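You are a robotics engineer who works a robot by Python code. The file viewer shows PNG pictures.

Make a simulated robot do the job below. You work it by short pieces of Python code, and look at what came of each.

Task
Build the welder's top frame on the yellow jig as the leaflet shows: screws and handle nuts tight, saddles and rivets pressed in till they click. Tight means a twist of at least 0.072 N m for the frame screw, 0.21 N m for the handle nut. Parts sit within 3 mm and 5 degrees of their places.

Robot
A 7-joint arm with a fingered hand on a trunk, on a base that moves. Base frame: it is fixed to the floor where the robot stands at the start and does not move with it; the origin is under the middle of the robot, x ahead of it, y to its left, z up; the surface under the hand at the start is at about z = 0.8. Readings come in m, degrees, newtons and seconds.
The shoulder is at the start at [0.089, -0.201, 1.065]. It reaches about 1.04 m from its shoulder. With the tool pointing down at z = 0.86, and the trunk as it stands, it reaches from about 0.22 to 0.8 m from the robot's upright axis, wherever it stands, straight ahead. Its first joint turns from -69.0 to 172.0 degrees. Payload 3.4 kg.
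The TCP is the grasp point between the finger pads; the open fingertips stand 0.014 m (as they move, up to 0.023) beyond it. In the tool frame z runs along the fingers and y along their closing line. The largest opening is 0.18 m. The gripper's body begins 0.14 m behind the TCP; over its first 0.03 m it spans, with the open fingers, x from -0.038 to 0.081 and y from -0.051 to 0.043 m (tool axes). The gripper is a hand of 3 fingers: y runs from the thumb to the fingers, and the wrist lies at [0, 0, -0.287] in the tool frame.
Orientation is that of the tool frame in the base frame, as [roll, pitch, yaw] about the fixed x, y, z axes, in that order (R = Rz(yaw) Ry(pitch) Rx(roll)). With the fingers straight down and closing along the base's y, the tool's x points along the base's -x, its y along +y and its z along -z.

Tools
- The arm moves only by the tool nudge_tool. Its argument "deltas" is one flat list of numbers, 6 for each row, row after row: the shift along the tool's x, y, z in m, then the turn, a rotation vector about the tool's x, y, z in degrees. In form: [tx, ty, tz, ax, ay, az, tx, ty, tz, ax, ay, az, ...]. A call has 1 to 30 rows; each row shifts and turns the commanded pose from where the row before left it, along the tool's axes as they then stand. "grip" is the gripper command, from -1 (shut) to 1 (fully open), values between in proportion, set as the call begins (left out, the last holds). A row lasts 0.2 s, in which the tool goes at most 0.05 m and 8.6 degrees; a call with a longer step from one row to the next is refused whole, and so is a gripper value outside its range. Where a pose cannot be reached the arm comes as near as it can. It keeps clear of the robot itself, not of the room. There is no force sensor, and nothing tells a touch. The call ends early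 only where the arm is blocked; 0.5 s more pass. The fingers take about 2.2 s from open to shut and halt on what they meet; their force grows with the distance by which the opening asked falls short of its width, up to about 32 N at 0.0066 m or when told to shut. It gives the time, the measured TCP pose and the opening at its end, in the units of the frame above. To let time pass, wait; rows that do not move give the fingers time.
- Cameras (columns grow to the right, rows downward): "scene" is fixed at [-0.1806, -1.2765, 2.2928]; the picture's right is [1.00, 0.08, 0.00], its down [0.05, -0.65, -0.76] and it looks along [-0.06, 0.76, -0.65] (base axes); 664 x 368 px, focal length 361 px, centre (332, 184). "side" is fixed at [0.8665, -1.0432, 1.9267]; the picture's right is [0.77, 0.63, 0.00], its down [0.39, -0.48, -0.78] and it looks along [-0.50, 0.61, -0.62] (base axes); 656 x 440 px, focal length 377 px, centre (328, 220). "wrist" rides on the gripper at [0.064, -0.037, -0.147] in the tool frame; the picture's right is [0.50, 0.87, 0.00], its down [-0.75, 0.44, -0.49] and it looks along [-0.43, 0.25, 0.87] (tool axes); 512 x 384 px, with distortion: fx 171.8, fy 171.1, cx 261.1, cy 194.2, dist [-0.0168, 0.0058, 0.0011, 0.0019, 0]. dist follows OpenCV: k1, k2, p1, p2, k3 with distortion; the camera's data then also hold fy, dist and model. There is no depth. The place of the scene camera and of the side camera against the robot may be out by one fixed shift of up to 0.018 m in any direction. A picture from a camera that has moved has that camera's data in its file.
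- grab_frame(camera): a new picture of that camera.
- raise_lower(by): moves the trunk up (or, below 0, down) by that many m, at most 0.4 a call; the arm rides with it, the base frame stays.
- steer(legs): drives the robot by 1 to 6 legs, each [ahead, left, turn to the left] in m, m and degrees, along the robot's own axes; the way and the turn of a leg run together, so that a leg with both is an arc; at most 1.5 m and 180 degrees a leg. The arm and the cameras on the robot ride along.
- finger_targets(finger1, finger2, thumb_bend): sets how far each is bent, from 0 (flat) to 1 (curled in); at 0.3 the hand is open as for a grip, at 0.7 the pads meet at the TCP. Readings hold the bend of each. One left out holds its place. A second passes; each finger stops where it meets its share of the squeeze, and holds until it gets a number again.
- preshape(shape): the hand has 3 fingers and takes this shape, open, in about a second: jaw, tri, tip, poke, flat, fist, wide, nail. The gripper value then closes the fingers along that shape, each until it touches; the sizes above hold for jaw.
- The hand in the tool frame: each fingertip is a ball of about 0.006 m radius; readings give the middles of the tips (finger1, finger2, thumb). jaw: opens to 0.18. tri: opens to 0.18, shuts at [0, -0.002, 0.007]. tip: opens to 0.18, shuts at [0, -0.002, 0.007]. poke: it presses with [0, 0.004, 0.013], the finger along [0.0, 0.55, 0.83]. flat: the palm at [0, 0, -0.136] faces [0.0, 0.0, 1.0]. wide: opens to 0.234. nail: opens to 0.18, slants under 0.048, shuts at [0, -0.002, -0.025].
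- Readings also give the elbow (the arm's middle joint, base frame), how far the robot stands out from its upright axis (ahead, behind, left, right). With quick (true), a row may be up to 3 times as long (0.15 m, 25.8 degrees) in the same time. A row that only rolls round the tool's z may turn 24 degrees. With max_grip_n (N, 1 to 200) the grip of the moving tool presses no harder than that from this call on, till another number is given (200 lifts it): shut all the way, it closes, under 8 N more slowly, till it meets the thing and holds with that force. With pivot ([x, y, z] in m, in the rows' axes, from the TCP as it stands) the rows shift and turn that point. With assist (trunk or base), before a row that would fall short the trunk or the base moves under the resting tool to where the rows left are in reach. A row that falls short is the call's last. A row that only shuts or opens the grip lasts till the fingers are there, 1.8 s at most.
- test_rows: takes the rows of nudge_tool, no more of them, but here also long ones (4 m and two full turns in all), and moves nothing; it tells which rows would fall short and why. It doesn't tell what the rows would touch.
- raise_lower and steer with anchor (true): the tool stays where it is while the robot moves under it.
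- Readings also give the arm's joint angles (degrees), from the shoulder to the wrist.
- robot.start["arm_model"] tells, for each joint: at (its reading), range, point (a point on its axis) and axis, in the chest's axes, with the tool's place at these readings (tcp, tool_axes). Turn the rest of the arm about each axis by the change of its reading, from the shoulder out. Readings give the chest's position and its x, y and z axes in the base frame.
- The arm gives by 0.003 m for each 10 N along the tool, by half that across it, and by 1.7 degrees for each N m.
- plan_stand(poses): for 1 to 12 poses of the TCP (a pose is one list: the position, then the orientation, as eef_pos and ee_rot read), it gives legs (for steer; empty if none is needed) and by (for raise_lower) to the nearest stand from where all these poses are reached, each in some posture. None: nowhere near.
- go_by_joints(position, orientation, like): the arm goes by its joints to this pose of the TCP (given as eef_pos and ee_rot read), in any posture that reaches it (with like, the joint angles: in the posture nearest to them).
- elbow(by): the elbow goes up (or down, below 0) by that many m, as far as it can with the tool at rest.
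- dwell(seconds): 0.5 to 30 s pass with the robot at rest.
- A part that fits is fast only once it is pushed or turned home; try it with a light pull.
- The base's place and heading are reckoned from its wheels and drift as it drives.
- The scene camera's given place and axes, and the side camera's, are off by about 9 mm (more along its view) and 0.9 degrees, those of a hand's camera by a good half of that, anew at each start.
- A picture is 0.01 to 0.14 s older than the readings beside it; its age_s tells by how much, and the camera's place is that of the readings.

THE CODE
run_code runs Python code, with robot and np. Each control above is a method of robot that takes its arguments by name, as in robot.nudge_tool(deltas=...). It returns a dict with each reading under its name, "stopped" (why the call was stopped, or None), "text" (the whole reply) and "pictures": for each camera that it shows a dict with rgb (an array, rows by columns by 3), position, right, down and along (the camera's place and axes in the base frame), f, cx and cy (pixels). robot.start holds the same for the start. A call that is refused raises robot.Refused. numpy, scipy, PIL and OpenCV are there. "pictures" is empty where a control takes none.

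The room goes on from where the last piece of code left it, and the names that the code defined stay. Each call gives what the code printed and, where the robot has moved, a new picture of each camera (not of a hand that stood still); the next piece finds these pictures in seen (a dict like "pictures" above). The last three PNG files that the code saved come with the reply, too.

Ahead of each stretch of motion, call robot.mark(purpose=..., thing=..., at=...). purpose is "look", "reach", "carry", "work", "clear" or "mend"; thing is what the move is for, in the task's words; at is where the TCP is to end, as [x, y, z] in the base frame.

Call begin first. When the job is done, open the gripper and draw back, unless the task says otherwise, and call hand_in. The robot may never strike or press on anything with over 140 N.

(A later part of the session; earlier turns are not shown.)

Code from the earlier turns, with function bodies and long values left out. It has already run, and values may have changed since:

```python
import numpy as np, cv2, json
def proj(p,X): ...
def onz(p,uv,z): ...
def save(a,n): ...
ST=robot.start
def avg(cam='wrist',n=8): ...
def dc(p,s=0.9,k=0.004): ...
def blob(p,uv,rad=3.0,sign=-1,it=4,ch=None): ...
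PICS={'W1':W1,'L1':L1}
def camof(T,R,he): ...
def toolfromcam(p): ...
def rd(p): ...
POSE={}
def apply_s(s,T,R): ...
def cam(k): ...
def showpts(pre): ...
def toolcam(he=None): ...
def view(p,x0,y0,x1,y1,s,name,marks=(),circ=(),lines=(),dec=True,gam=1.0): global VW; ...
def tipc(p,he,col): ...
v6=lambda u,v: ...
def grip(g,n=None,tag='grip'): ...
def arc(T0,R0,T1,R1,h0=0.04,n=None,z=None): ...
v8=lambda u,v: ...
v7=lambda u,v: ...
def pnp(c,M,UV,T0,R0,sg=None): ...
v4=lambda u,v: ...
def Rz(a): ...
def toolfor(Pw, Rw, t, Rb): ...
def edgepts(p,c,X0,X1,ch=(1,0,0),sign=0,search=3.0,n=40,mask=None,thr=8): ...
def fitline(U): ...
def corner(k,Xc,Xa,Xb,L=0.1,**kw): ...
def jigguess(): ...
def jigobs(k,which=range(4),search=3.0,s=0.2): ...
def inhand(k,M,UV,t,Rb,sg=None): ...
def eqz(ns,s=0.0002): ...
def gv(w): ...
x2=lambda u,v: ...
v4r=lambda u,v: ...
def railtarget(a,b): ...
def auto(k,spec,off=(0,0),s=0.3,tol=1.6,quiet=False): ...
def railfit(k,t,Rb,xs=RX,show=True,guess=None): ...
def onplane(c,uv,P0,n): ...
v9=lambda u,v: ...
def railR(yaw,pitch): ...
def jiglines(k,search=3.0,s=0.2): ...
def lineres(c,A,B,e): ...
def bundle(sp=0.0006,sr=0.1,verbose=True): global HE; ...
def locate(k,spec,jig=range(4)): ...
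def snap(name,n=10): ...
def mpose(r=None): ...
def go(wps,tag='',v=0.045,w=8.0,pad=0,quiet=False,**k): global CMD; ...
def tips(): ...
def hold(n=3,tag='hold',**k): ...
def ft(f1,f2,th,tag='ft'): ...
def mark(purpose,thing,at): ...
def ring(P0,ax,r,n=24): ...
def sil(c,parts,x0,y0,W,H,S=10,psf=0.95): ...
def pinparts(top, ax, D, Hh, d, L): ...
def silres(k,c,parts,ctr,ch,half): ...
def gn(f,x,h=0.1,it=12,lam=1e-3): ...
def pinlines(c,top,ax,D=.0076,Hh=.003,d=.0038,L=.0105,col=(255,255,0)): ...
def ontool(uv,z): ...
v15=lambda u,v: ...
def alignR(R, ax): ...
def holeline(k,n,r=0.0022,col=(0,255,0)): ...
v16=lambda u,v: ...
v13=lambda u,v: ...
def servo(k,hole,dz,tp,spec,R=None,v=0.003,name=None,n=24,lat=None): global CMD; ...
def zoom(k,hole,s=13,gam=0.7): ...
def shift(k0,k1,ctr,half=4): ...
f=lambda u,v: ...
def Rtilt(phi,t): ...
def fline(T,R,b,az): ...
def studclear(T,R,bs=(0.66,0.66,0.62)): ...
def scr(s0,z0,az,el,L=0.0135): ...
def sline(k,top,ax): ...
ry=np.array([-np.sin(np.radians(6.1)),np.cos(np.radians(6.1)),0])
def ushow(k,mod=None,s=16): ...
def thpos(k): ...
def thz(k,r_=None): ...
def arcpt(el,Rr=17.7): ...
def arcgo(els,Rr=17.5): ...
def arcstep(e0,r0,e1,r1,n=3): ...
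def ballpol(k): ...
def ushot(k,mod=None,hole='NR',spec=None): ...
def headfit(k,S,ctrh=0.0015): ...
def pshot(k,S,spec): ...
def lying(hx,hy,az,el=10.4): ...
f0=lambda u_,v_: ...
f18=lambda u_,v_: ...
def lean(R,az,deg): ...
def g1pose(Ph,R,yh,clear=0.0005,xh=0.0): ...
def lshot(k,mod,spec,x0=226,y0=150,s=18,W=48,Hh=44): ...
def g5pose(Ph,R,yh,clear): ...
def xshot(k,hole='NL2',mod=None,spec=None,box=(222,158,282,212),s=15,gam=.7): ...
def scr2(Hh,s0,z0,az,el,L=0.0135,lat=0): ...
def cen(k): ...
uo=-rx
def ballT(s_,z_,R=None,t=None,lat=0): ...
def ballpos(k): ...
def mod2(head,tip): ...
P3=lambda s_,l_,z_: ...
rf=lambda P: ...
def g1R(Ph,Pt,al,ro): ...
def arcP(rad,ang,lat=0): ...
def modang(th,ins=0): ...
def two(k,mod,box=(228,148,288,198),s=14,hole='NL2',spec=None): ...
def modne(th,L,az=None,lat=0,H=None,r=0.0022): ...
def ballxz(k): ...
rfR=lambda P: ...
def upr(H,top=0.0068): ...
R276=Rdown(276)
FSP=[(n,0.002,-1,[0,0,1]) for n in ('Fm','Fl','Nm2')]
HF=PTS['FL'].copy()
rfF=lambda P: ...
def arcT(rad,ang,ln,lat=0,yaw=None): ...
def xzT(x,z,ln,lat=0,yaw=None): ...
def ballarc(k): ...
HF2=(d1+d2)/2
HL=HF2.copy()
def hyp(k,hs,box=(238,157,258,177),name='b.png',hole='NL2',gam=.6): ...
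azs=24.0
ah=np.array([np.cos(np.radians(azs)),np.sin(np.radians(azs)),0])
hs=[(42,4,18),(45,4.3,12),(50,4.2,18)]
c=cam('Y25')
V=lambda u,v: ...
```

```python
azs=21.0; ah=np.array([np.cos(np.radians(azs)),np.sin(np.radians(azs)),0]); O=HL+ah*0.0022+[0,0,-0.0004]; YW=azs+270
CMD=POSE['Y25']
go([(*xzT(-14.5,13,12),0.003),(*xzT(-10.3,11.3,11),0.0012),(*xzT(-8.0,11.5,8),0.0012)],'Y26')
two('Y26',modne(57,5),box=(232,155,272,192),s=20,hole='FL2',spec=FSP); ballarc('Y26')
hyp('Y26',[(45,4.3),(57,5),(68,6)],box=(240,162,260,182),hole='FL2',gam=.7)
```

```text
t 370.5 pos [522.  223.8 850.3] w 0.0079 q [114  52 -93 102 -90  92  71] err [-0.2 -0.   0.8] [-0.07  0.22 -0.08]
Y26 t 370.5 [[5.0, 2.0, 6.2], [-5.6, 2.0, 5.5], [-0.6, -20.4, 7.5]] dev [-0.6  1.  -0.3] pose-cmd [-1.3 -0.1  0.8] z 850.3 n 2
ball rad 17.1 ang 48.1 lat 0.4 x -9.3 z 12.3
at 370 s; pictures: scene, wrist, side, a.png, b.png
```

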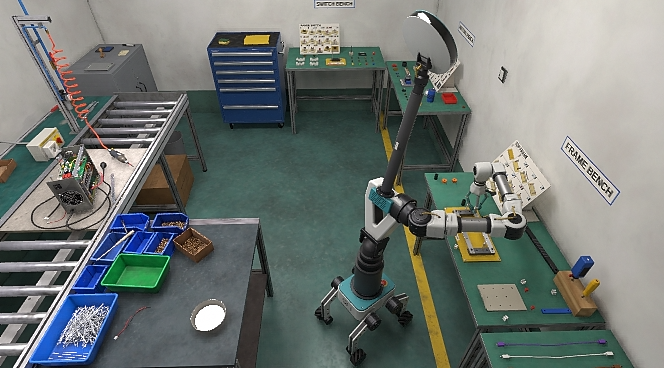

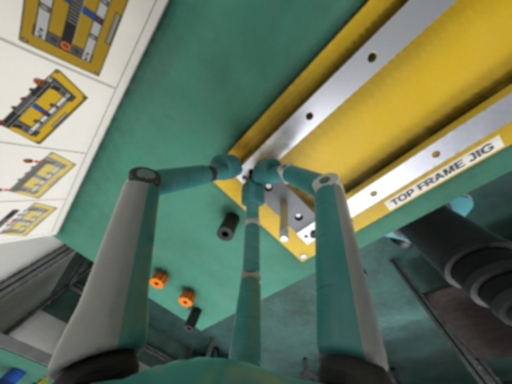

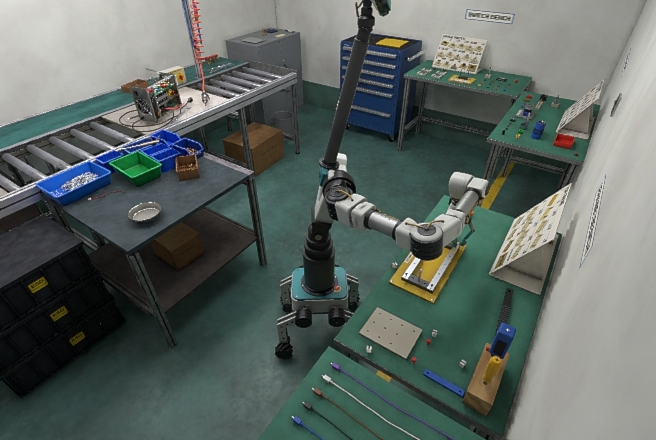

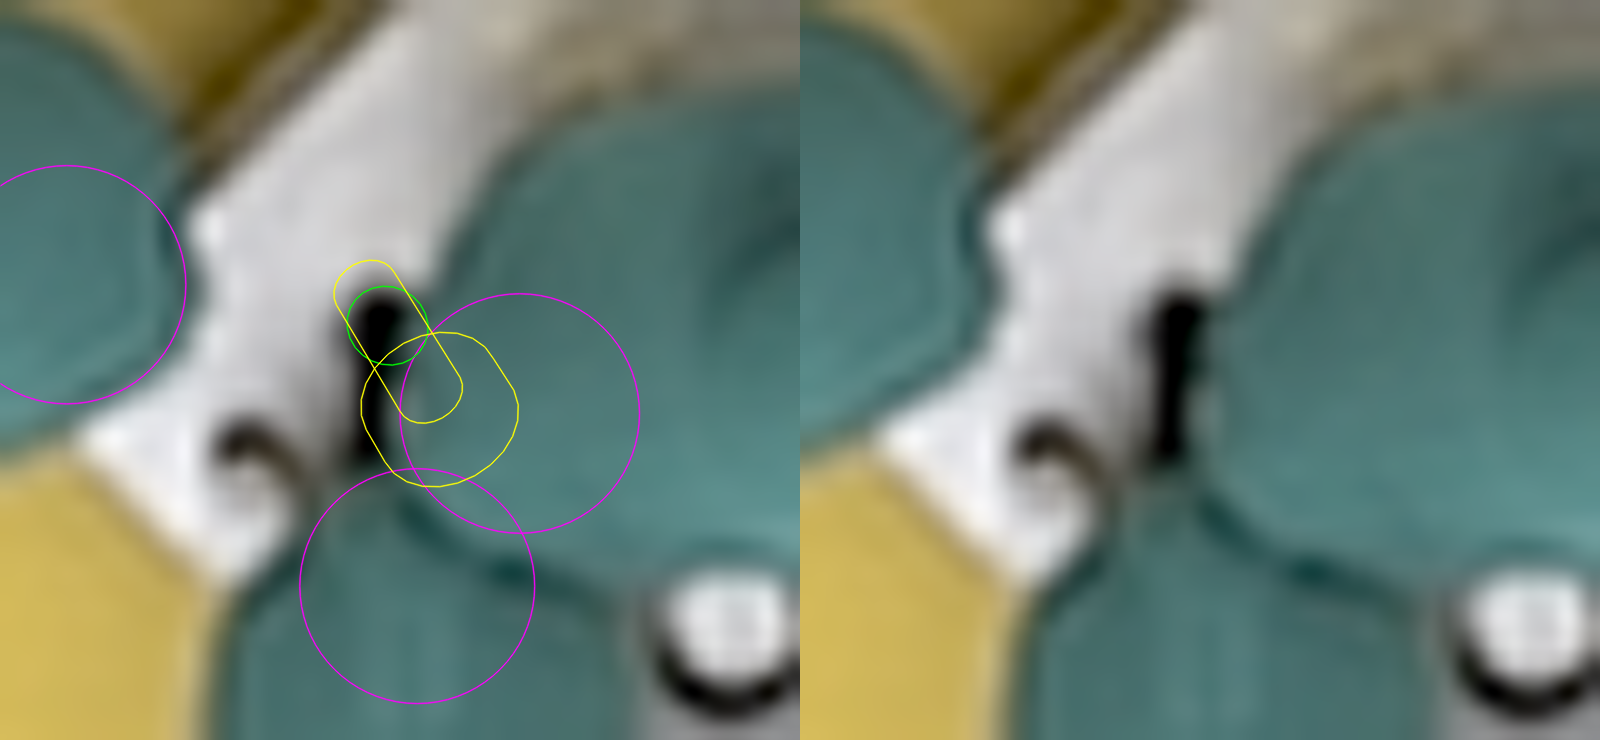

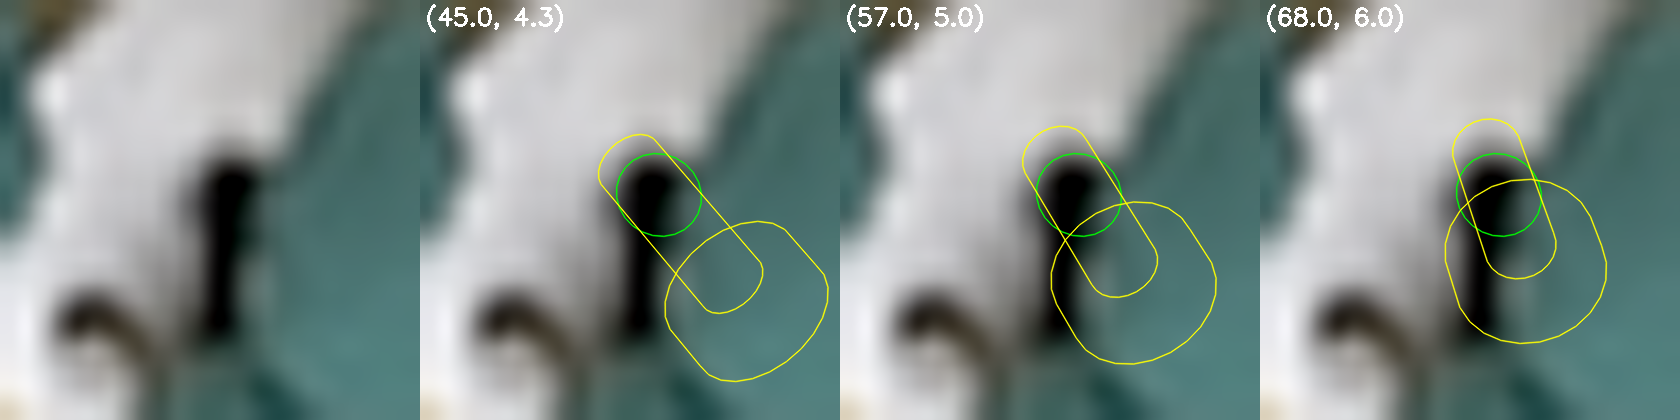

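```python
go([(*xzT(-5.6,10.9,4),0.001)],'Y27')
two('Y27',modne(72,6.3),box=(232,155,272,192),s=20,hole='FL2',spec=FSP); ballarc('Y27')
hyp('Y27',[(57,5),(68,6),(80,6.5)],box=(242,162,262,182),hole='FL2',gam=.7)
```

```text
t 371.7 pos [524.2 224.1 850.6] w 0.0081 q [114  51 -93  98 -86  93  68] err [-0.8 -0.8  1.9] [-0.15  0.41  0.22]
Y27 t 371.7 [[5.0, 2.0, 6.2], [-5.6, 2.0, 5.5], [-0.6, -20.4, 7.5]] dev [-0.2  1.1 -0. ] pose-cmd [-1.6  0.4  2.4] z 851.0 n 2
ball rad 16.5 ang 56.2 lat 0.9 x -7.0 z 13.3
at 372 s; pictures: scene, wrist, side, a.png, b.png
```

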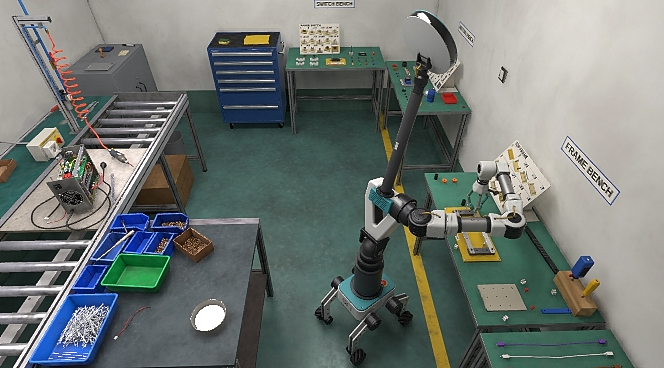

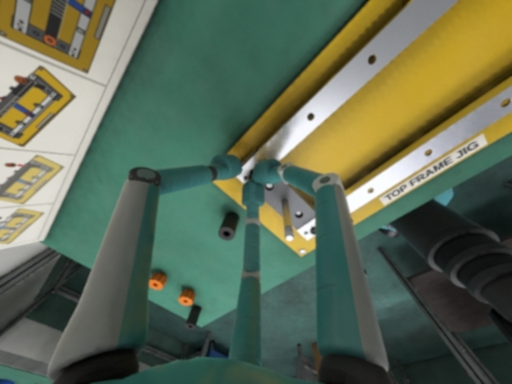

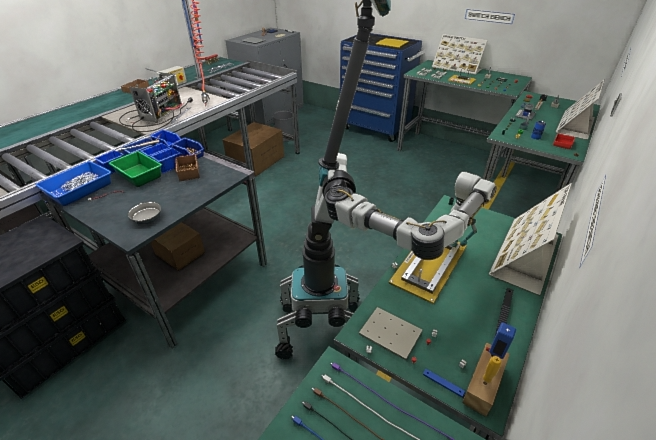

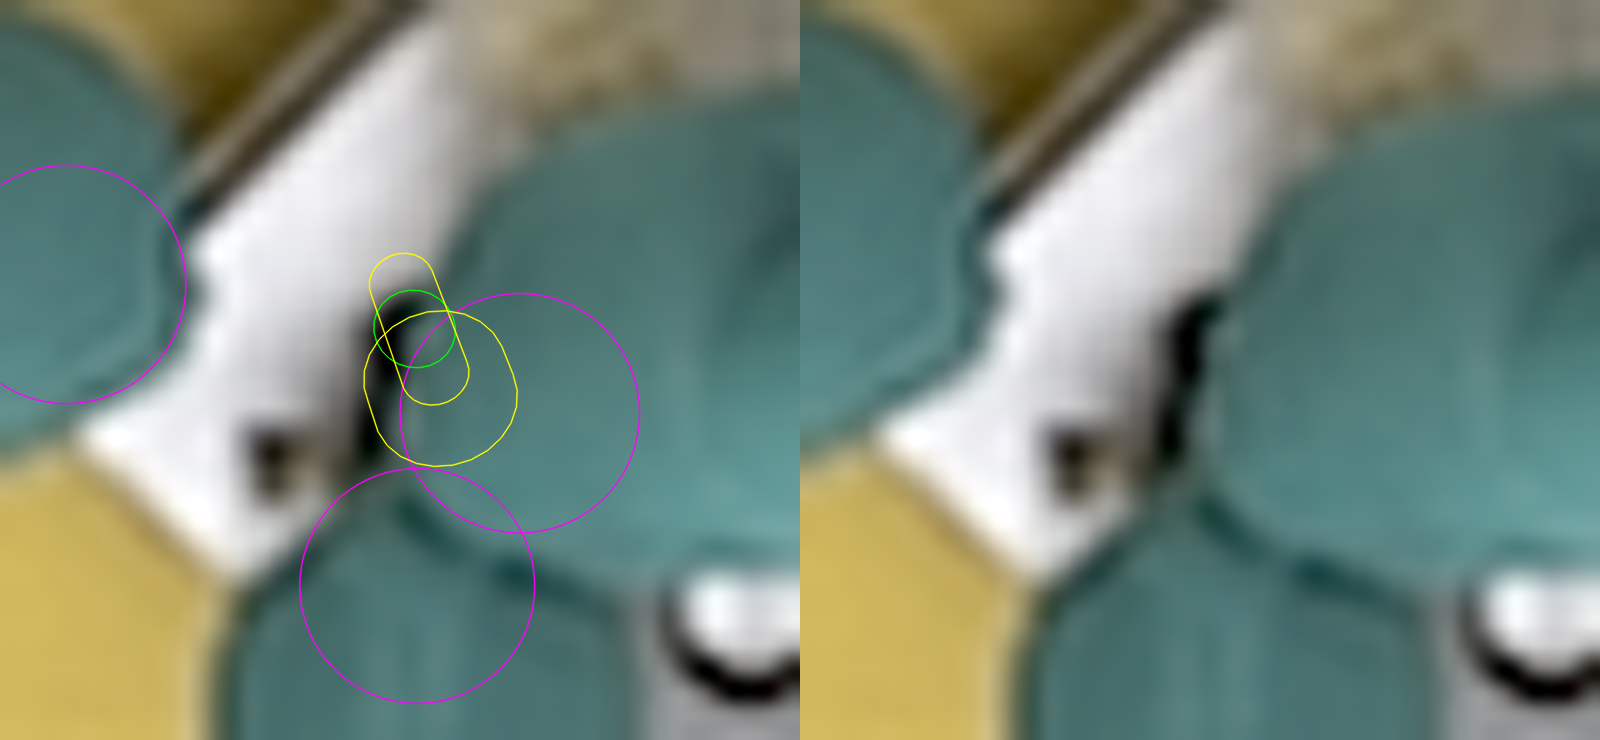

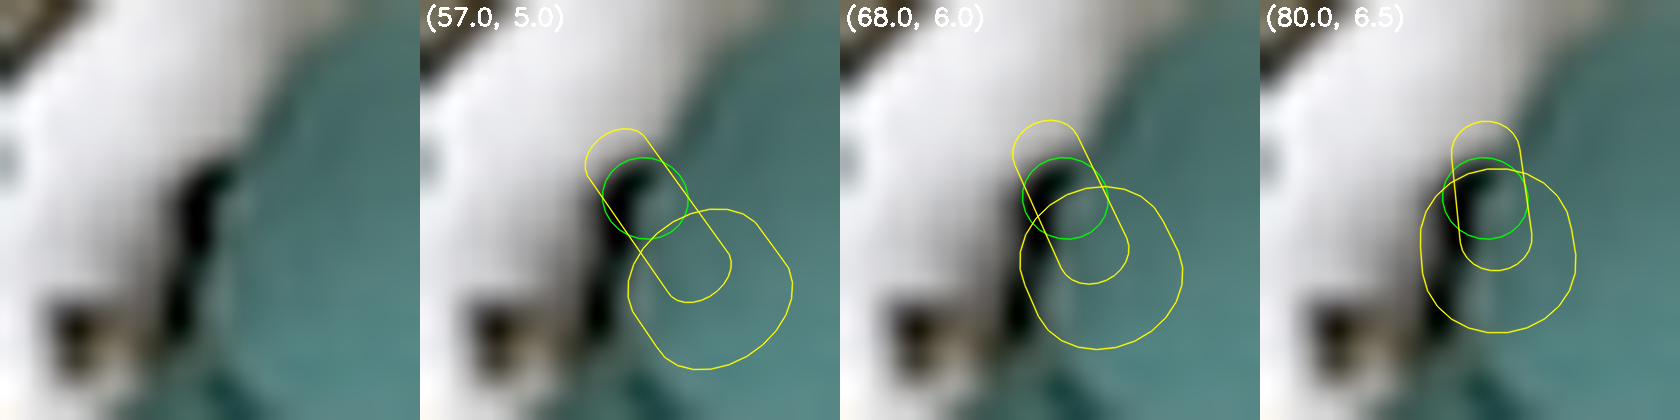

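```python
go([(*xzT(-2.9,12.7,0,lat=0.3),0.001)],'Y28')
two('Y28',modne(88,2.5,r=0.0012),box=(232,155,272,192),s=20,hole='FL2',spec=FSP); ballarc('Y28')
hyp('Y28',[(70,3),(85,2.5,None,0,None,0.0012),(80,6.5)],box=(242,162,262,182),hole='FL2',gam=.7) if False else None
```

```text
t 373.0 pos [527.3 225.9 849.9] w 0.0097 q [113  50 -92  94 -84  94  65] err [-0.6 -0.4 -0.4] [-0.02  0.35 -0.08]
Y28 t 373.0 [[6.8, 3.7, 7.5], [-4.3, 4.3, 6.4], [-0.6, -20.4, 7.5]] dev [-0.4  0.5 -0.4] pose-cmd [-0.8  0.5 -0.3] z 849.9 n 2
ball rad 14.0 ang 65.9 lat 1.1 x -3.5 z 12.4
at 373 s; pictures: scene, wrist, side, a.png
```

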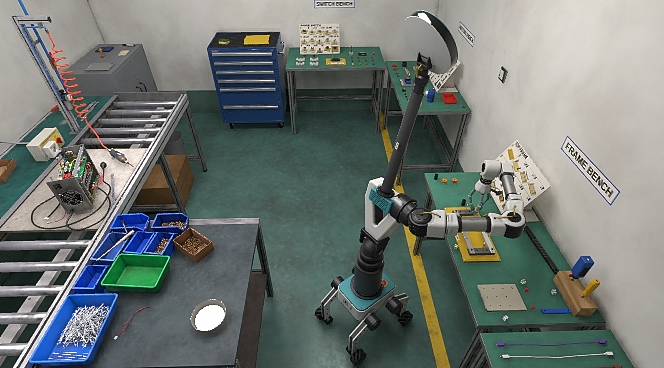

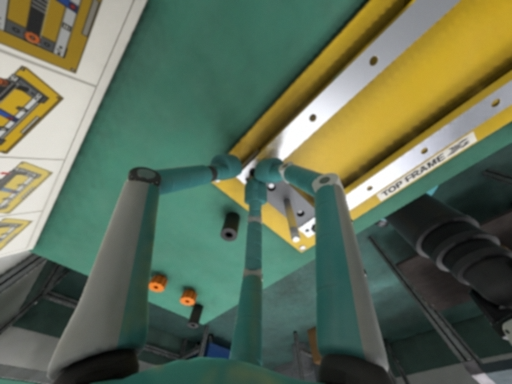

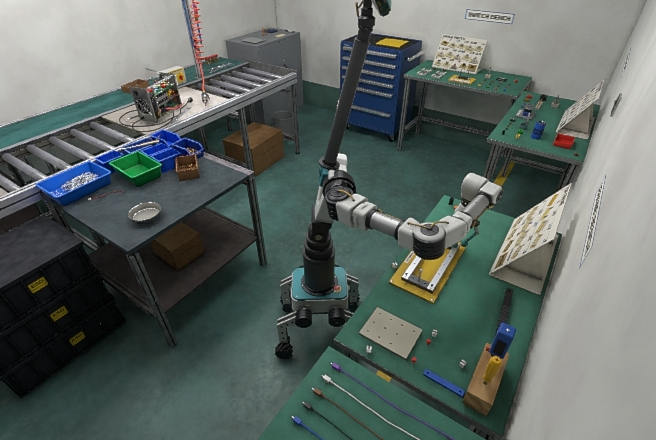

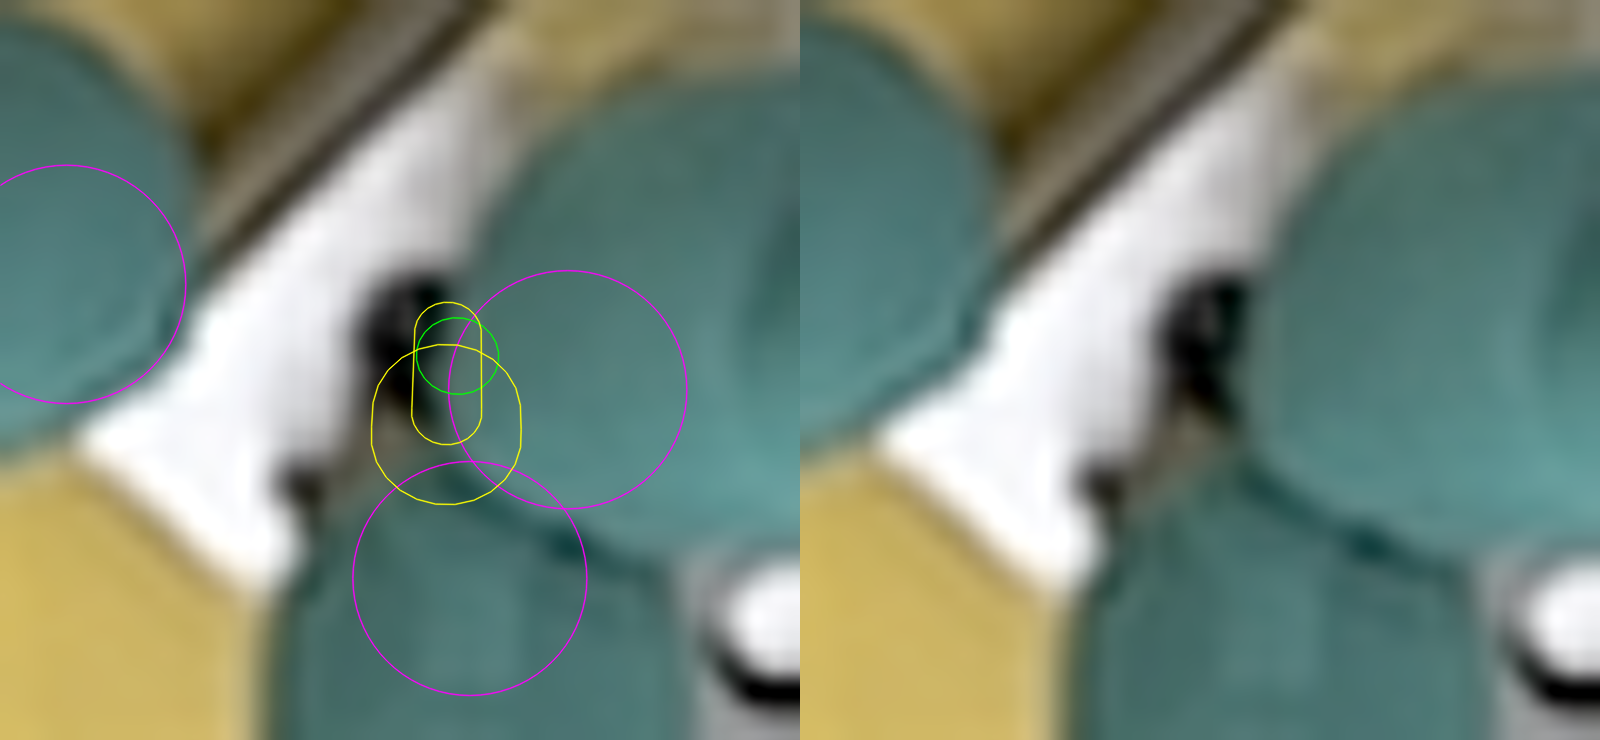

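```python
c=cam('Y28'); V=lambda u,v:np.array([232+(u+.5)/20-.5,155+(v+.5)/20-.5])
for z in (4,5,6): print(rfF(onz(c,V(430,342),HF[2]+z*1e-3)))
PF=lambda s_,l_,z_:HF-uo*s_*1e-3+ry*l_*1e-3+[0,0,z_*1e-3]
pm=np.array([0.0003,0.0037,0.0072])
CMD=POSE['Y28']
go([(PF(-6.3,-1.5,12.5)-R276@pm,R276,0.003,5),(PF(-6.3,-1.5,7.2)-R276@pm,R276,0.002)],'Y29',max_grip_n=4)
two('Y29',upr(HF2),box=(232,155,272,192),s=20,hole='FL2',spec=FSP)
T,R=POSE['Y29']
for t in ST['fingertips']: print(rfF(T+R@np.array(t)))
```

```text
[ 4.3 -1.6  4. ]
[ 4.6 -1.9  5. ]
[ 4.8 -2.2  6. ]
t 374.7 pos [523.7 223.7 845.9] w 0.0092 q [112  50 -92  95 -84  94  81] err [ 0.7 -1.2  1.1] [ 0.23 -0.04  0.12]
Y29 t 374.7 [[6.8, 3.1, 7.7], [-4.3, 4.3, 6.4], [-0.6, -20.4, 7.5]] dev [ 0.1  0.7 -0.4] pose-cmd [ 0.6 -0.3  0.4] z 845.2 n 2
[-5.1 -8.3  7.1]
[-6.3  2.8  8.4]
[18.4 -0.9  7.3]
at 375 s; pictures: scene, wrist, side, a.png
```

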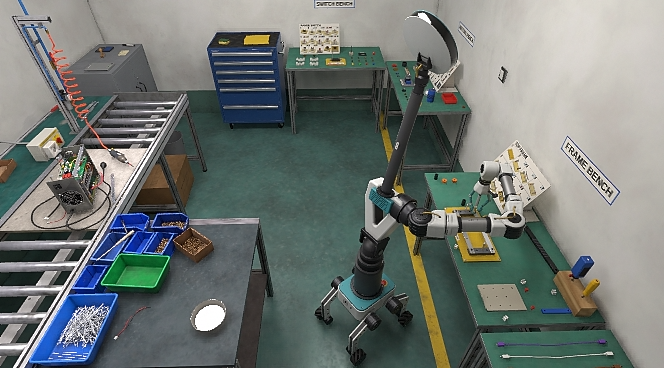

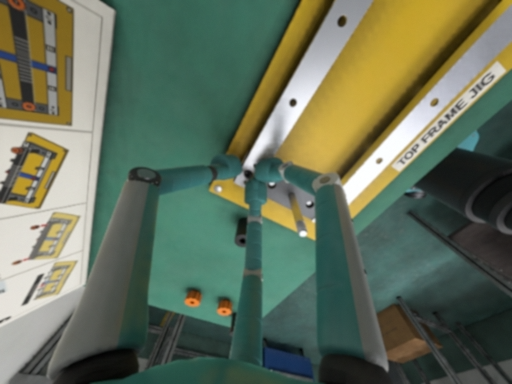

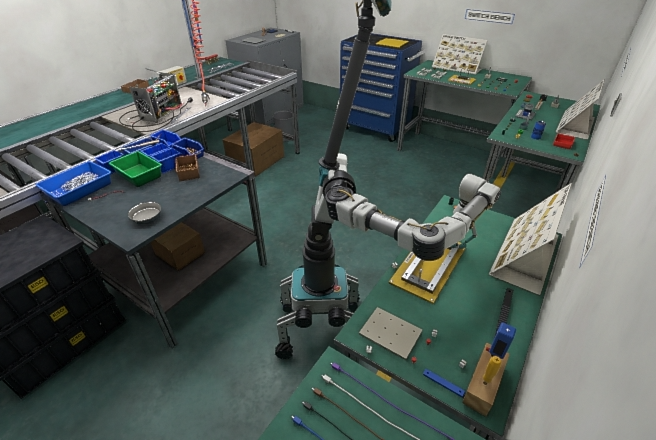

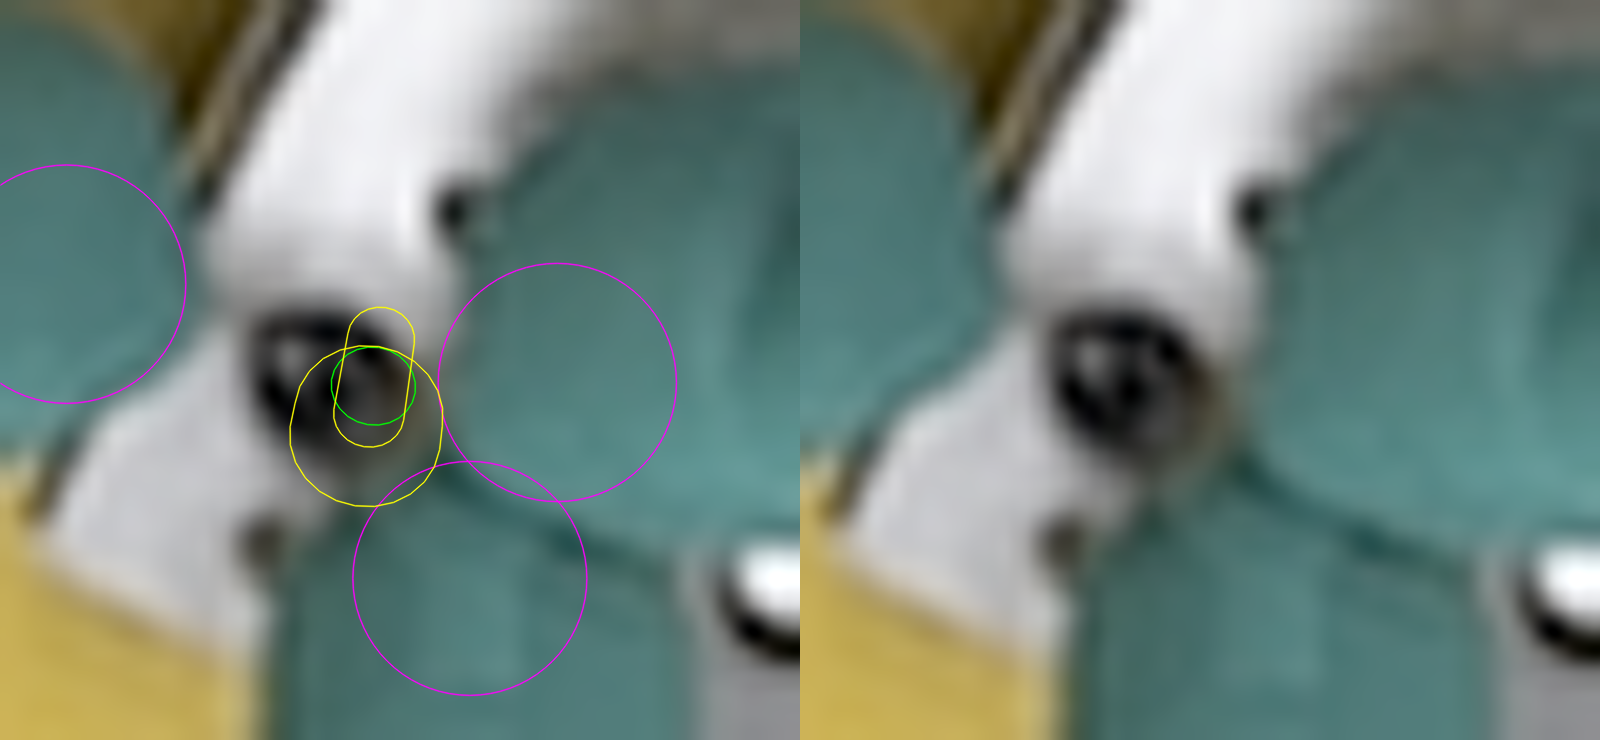

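```python
CMD=POSE['Y29']; T,R=CMD
ft(0.70,0.70,0.715); hold(3)
go([(T+uo*0.0010+ry*0.0018+[0,0,-0.0003],R276,0.001)],'Y30',pad=1)
two('Y30',upr(HF2),box=(236,158,266,188),s=24,hole='FL2',spec=FSP)
T,R=POSE['Y30']
for t in ST['fingertips']: print(rfF(T+R@np.array(t)))
```

```text
t 376.0 None w 0.0029 bend [0.69, 0.69, 0.68] tips [[6.3, 4.0, 7.8], [-6.2, 4.7, 7.6], [-0.6, -12.9, 8.1]] err [-0.1 -1.   1.1]
t 376.8 w 0.0027 tips [[6.3, 4.0, 7.8], [-6.1, 2.9, 7.6], [-0.6, -12.9, 8.1]] err [-0.2 -1.   0.9]
t 377.8 pos [523.  225.1 844.9] w 0.0021 q [112  50 -93  95 -84  94  81] err [ 0.5 -1.2 -0. ] [-0.28  0.01  0.12]
Y30 t 377.8 [[5.5, 2.7, 7.7], [-6.1, 2.9, 7.6], [-0.6, -12.9, 8.1]] dev [-0.7  1.  -0.6] pose-cmd [-0.3 -0.4  0.3] z 845.2 n 2
[-6.  -5.6  7.2]
[-6.2  6.   7.2]
[9.6 0.5 6.7]
at 378 s; pictures: scene, wrist, side, a.png
```

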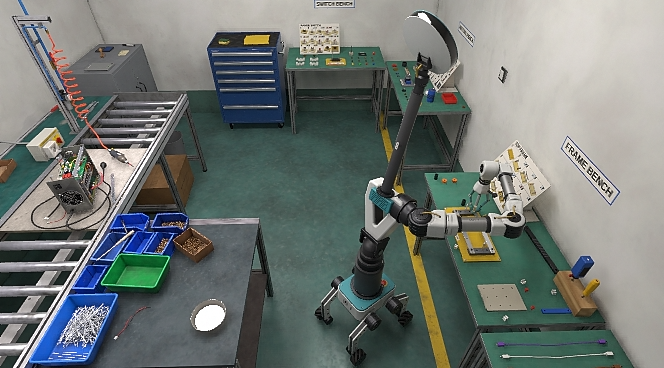

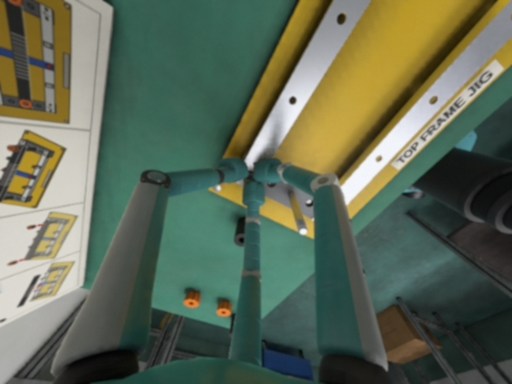

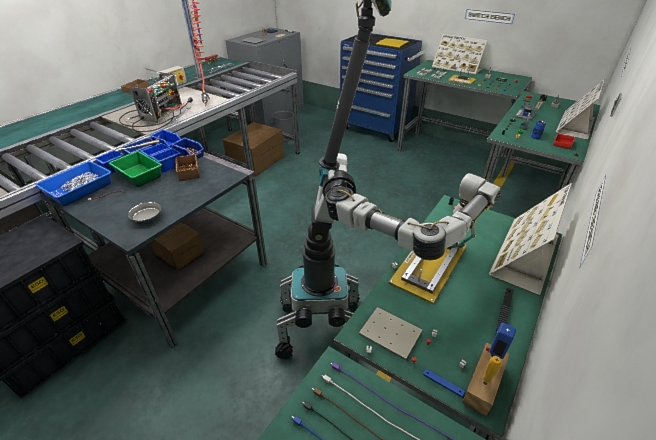

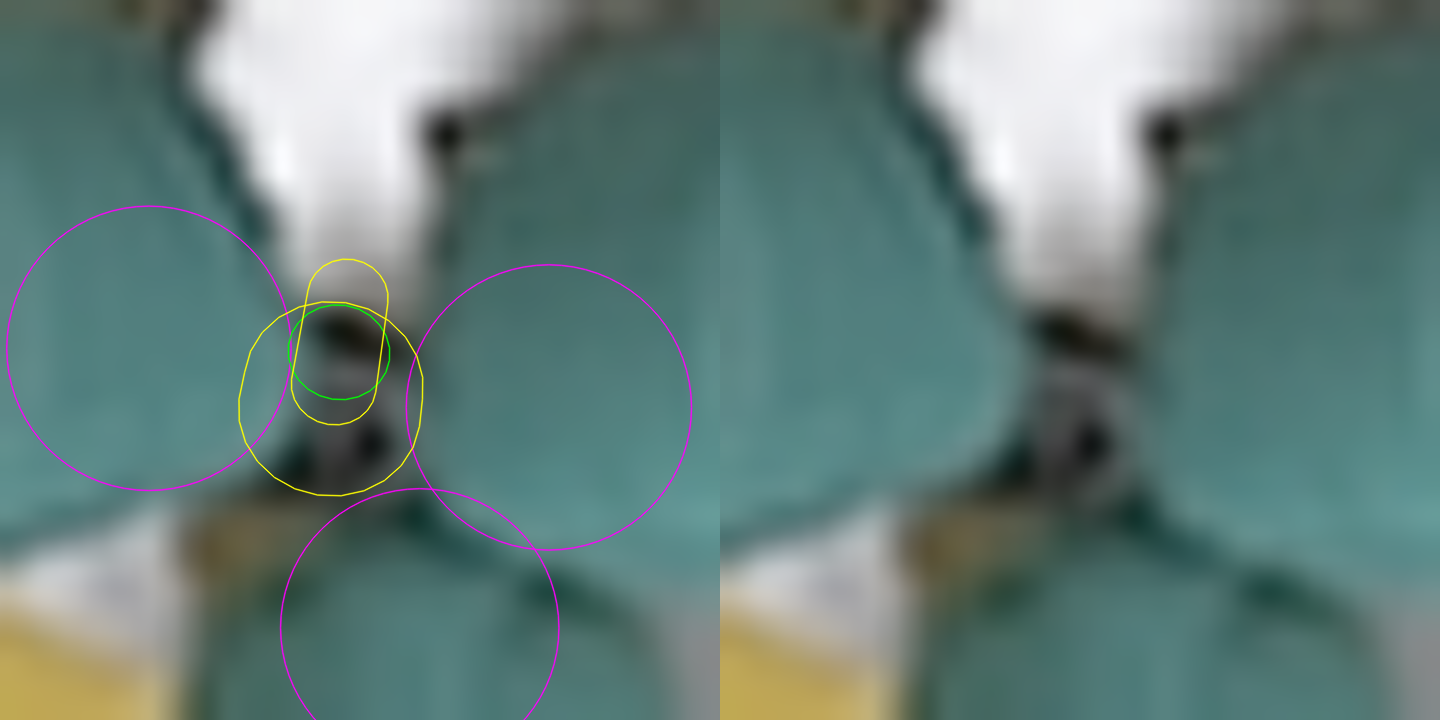

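```python
mark('clear','frame screw',CMD[0]+[0,0,0.02])
ft(0.665,0.665,0.645)
two('Y31',upr(HF2),box=(234,156,268,190),s=22,hole='FL2',spec=FSP)
c=cam('Y31'); print(rfF(onz(c,blob(PICS['Y31'],proj(c,HF2+[0,0,.005]),5.5,-1),HF[2]+.005)))
```

```text
t 378.8 None w 0.0147 bend [0.66, 0.66, 0.64] tips [[12.8, 7.0, 7.2], [-13.0, 6.6, 7.0], [0.2, -19.4, 7.1]] err [ 0.7 -1.3 -0.2]
Y31 t 378.8 [[12.8, 7.0, 7.2], [-13.0, 6.6, 7.0], [0.2, -19.4, 7.1]] dev [-0.6  0.9 -0.6] pose-cmd [-0.  -0.5  0.1] z 845.0 n 2
[1.5 0.2 5. ]
at 379 s; pictures: scene, wrist, side, a.png
```

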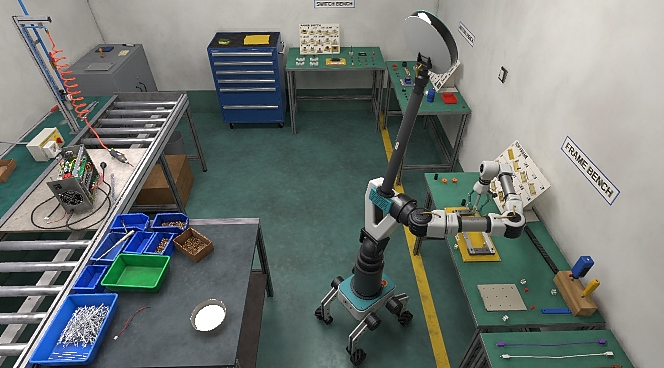

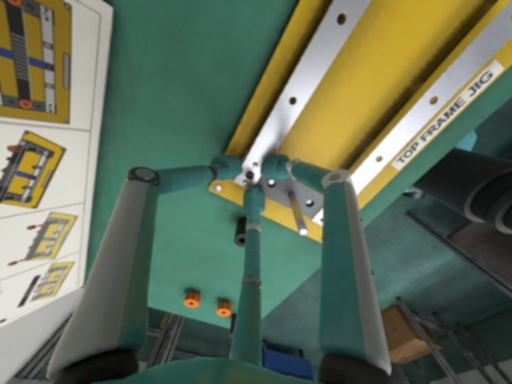

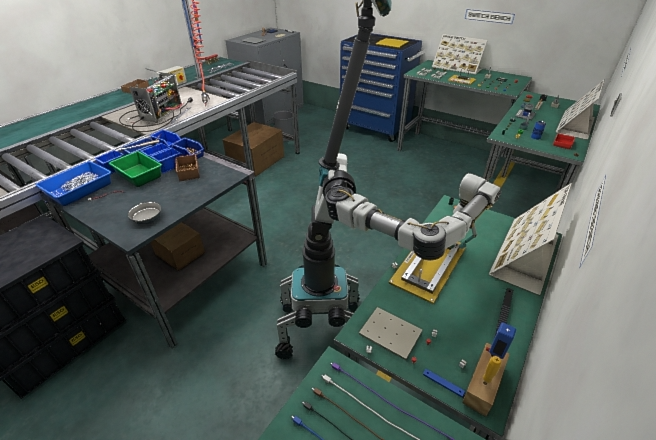

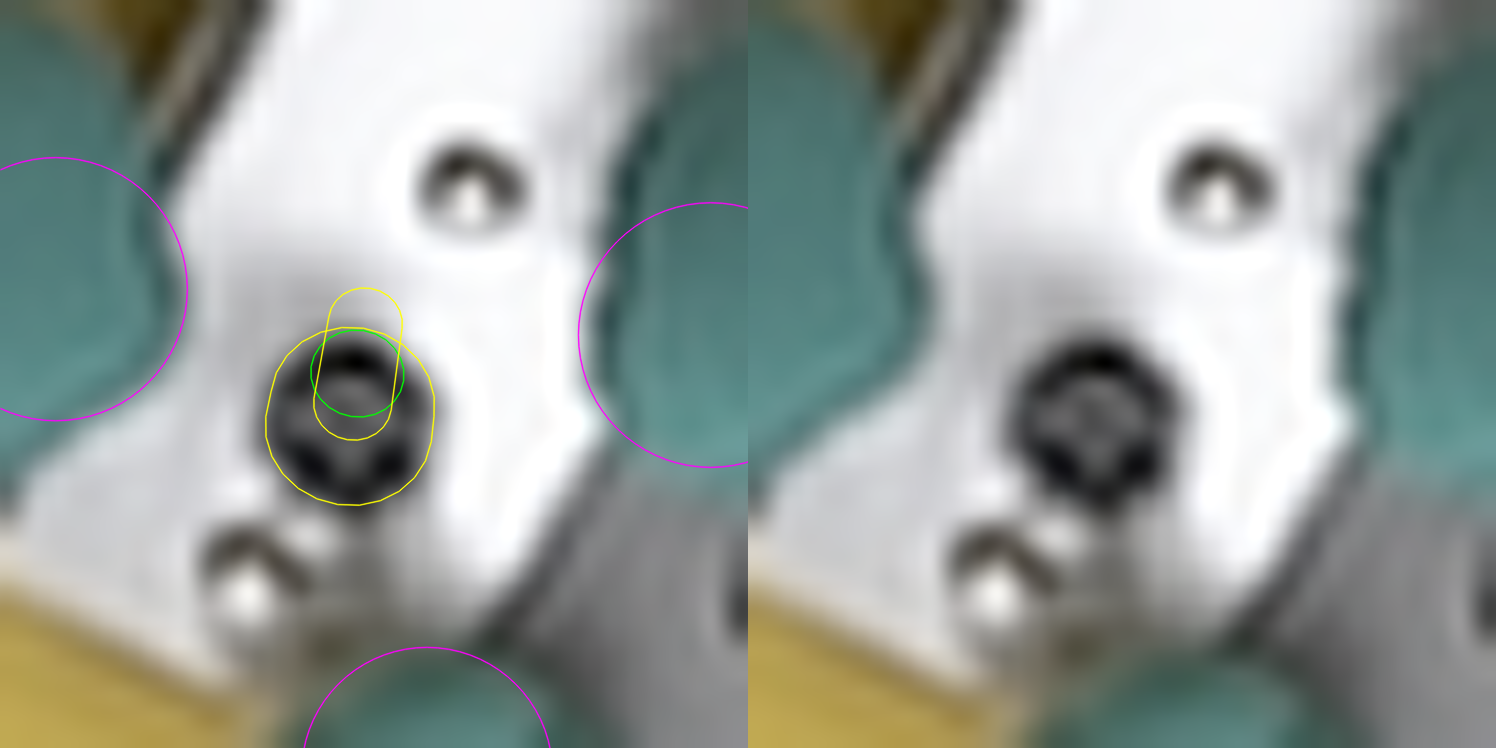

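```python
Dn=np.array([.853,-.2324,.93])
res=[]
for k in PICS:
    try: c=cam(k)
    except Exception as e: continue
    for nm,P in (('nose',np.array([.853,-.2324,.905])),('body',np.array([.853,-.2324,.98]))):
        uv=proj(c,P)
        if 15<uv[0]<497 and 15<uv[1]<369: res.append((round(float(np.linalg.norm(P-c['position'])),2),k,nm,np.round(uv).tolist()))
res.sort(); print(res[:40])
print(list(PICS.keys()))
```

```text
[(0.12, 'V21', 'nose', [469.0, 69.0]), (0.14, 'V0', 'nose', [18.0, 90.0]), (0.14, 'V2', 'nose', [42.0, 91.0]), (0.15, 'V10', 'nose', [17.0, 166.0]), (0.15, 'V11', 'nose', [16.0, 166.0]), (0.15, 'V3', 'nose', [42.0, 92.0]), (0.17, 'V27', 'nose', [49.0, 269.0]), (0.19, 'V22', 'nose', [88.0, 235.0]), (0.2, 'V15', 'nose', [15.0, 181.0]), (0.2, 'V16', 'nose', [15.0, 182.0]), (0.24, 'Y13', 'nose', [171.0, 352.0]), (0.25, 'Y9', 'nose', [168.0, 305.0]), (0.5, 'U18', 'nose', [458.0, 240.0]), (0.67, 'X13', 'nose', [474.0, 351.0]), (0.67, 'X14', 'nose', [483.0, 360.0]), (0.67, 'X15', 'nose', [483.0, 360.0]), (0.67, 'X16', 'nose', [483.0, 360.0]), (0.72, 'X10', 'nose', [284.0, 343.0]), (0.72, 'X11', 'nose', [285.0, 343.0]), (0.72, 'X12', 'nose', [286.0, 344.0]), (0.72, 'X8', 'nose', [285.0, 345.0]), (0.72, 'X9', 'nose', [284.0, 343.0]), (0.73, 'X6', 'nose', [286.0, 341.0]), (0.73, 'X7', 'nose', [287.0, 347.0])]
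['W1', 'L1', 'A0', 'A1', 'A2', 'A3', 'A4', 'A5', 'A6', 'B0', 'B1', 'B2', 'B3', 'B4', 'B5', 'B6', 'R10', 'R11', 'R12', 'R13', 'R14', 'R15', 'R16', 'R17', 'R18', 'R19', 'R20', 'R21', 'R22', 'R23', 'R24', 'R25', 'R26', 'R27', 'S0', 'S1', 'S2', 'S3', 'S4', 'S5', 'S6', 'S7', 'S8', 'S9', 'S10', 'S11', 'T0', 'T1', 'T2', 'T3', 'T4', 'T5', 'T6', 'T7', 'T8', 'T9', 'U0', 'U1', 'U2', 'U3', 'U4', 'U5', 'U6', 'U7', 'U8', 'U9', 'U10', 'U11', 'U12', 'U13', 'U14', 'U15', 'U16', 'U17', 'U18', 'U19', 'U20', 'U21', 'U22', 'U23', 'U24', 'U25', 'V0', 'V1', 'V2', 'V3', 'V4', 'V5', 'V6', 'V7', 'V8', 'V9', 'V10', 'V11', 'V12', 'V13', 'V14', 'V15', 'V16', 'V17', 'V18', 'V19', 'V20', 'V21', 'V22', 'V23', 'V24', 'V25', 'V26', 'V27', 'X0', 'X1', 'X2', 'X3', 'X4', 'X5', 'X6', 'X7', 'X8', 'X9', 'X10', 'X11', 'X12', 'X13', 'X14', 'X15', 'X16', 'X17', 'X18', 'X19', 'X20', 'X21', 'X22', 'X23', 'X24', 'X25', 'X26', 'X27', 'X28', 'X29', 'X30', 'X31', 'Y0', 'Y1', 'Y2', 'Y3', 'Y4', 'Y5', 'Y6', 'Y7', 'Y8', 'Y9', 'Y11', 'Y12', 'Y13', 'Y14', 'Y15', 'Y16', 'Y17', 'Y18', 'Y19', 'Y20', 'Y21', 'Y22', 'Y23', 'Y24', 'Y25', 'Y26', 'Y27', 'Y28', 'Y29', 'Y30', 'Y31']
at 379 s; pictures: none, as the robot has not moved
```

```python
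ims=[cv2.resize(dc(PICS[k])['rgb'],None,fx=1.7,fy=1.7,interpolation=cv2.INTER_CUBIC) for k in ('V21','V22','Y9','V27')]
save(np.vstack([np.hstack(ims[:2]),np.hstack(ims[2:])]),'a.png')
save(cv2.resize(dc(PICS['L1'])['rgb'],None,fx=3.4,fy=3.4,interpolation=cv2.INTER_CUBIC),'b.png')
sd=avg('side',48); sc=avg('scene',48)
a=cv2.resize(sd['rgb'][310:425,455:535],None,fx=8,fy=8,interpolation=cv2.INTER_CUBIC); b=cv2.resize(sc['rgb'][230:345,540:620],None,fx=8,fy=8,interpolation=cv2.INTER_CUBIC)
save(np.hstack([a,b]),'c.png')
```

```text
at 379 s; pictures: a.png, b.png, c.png
```

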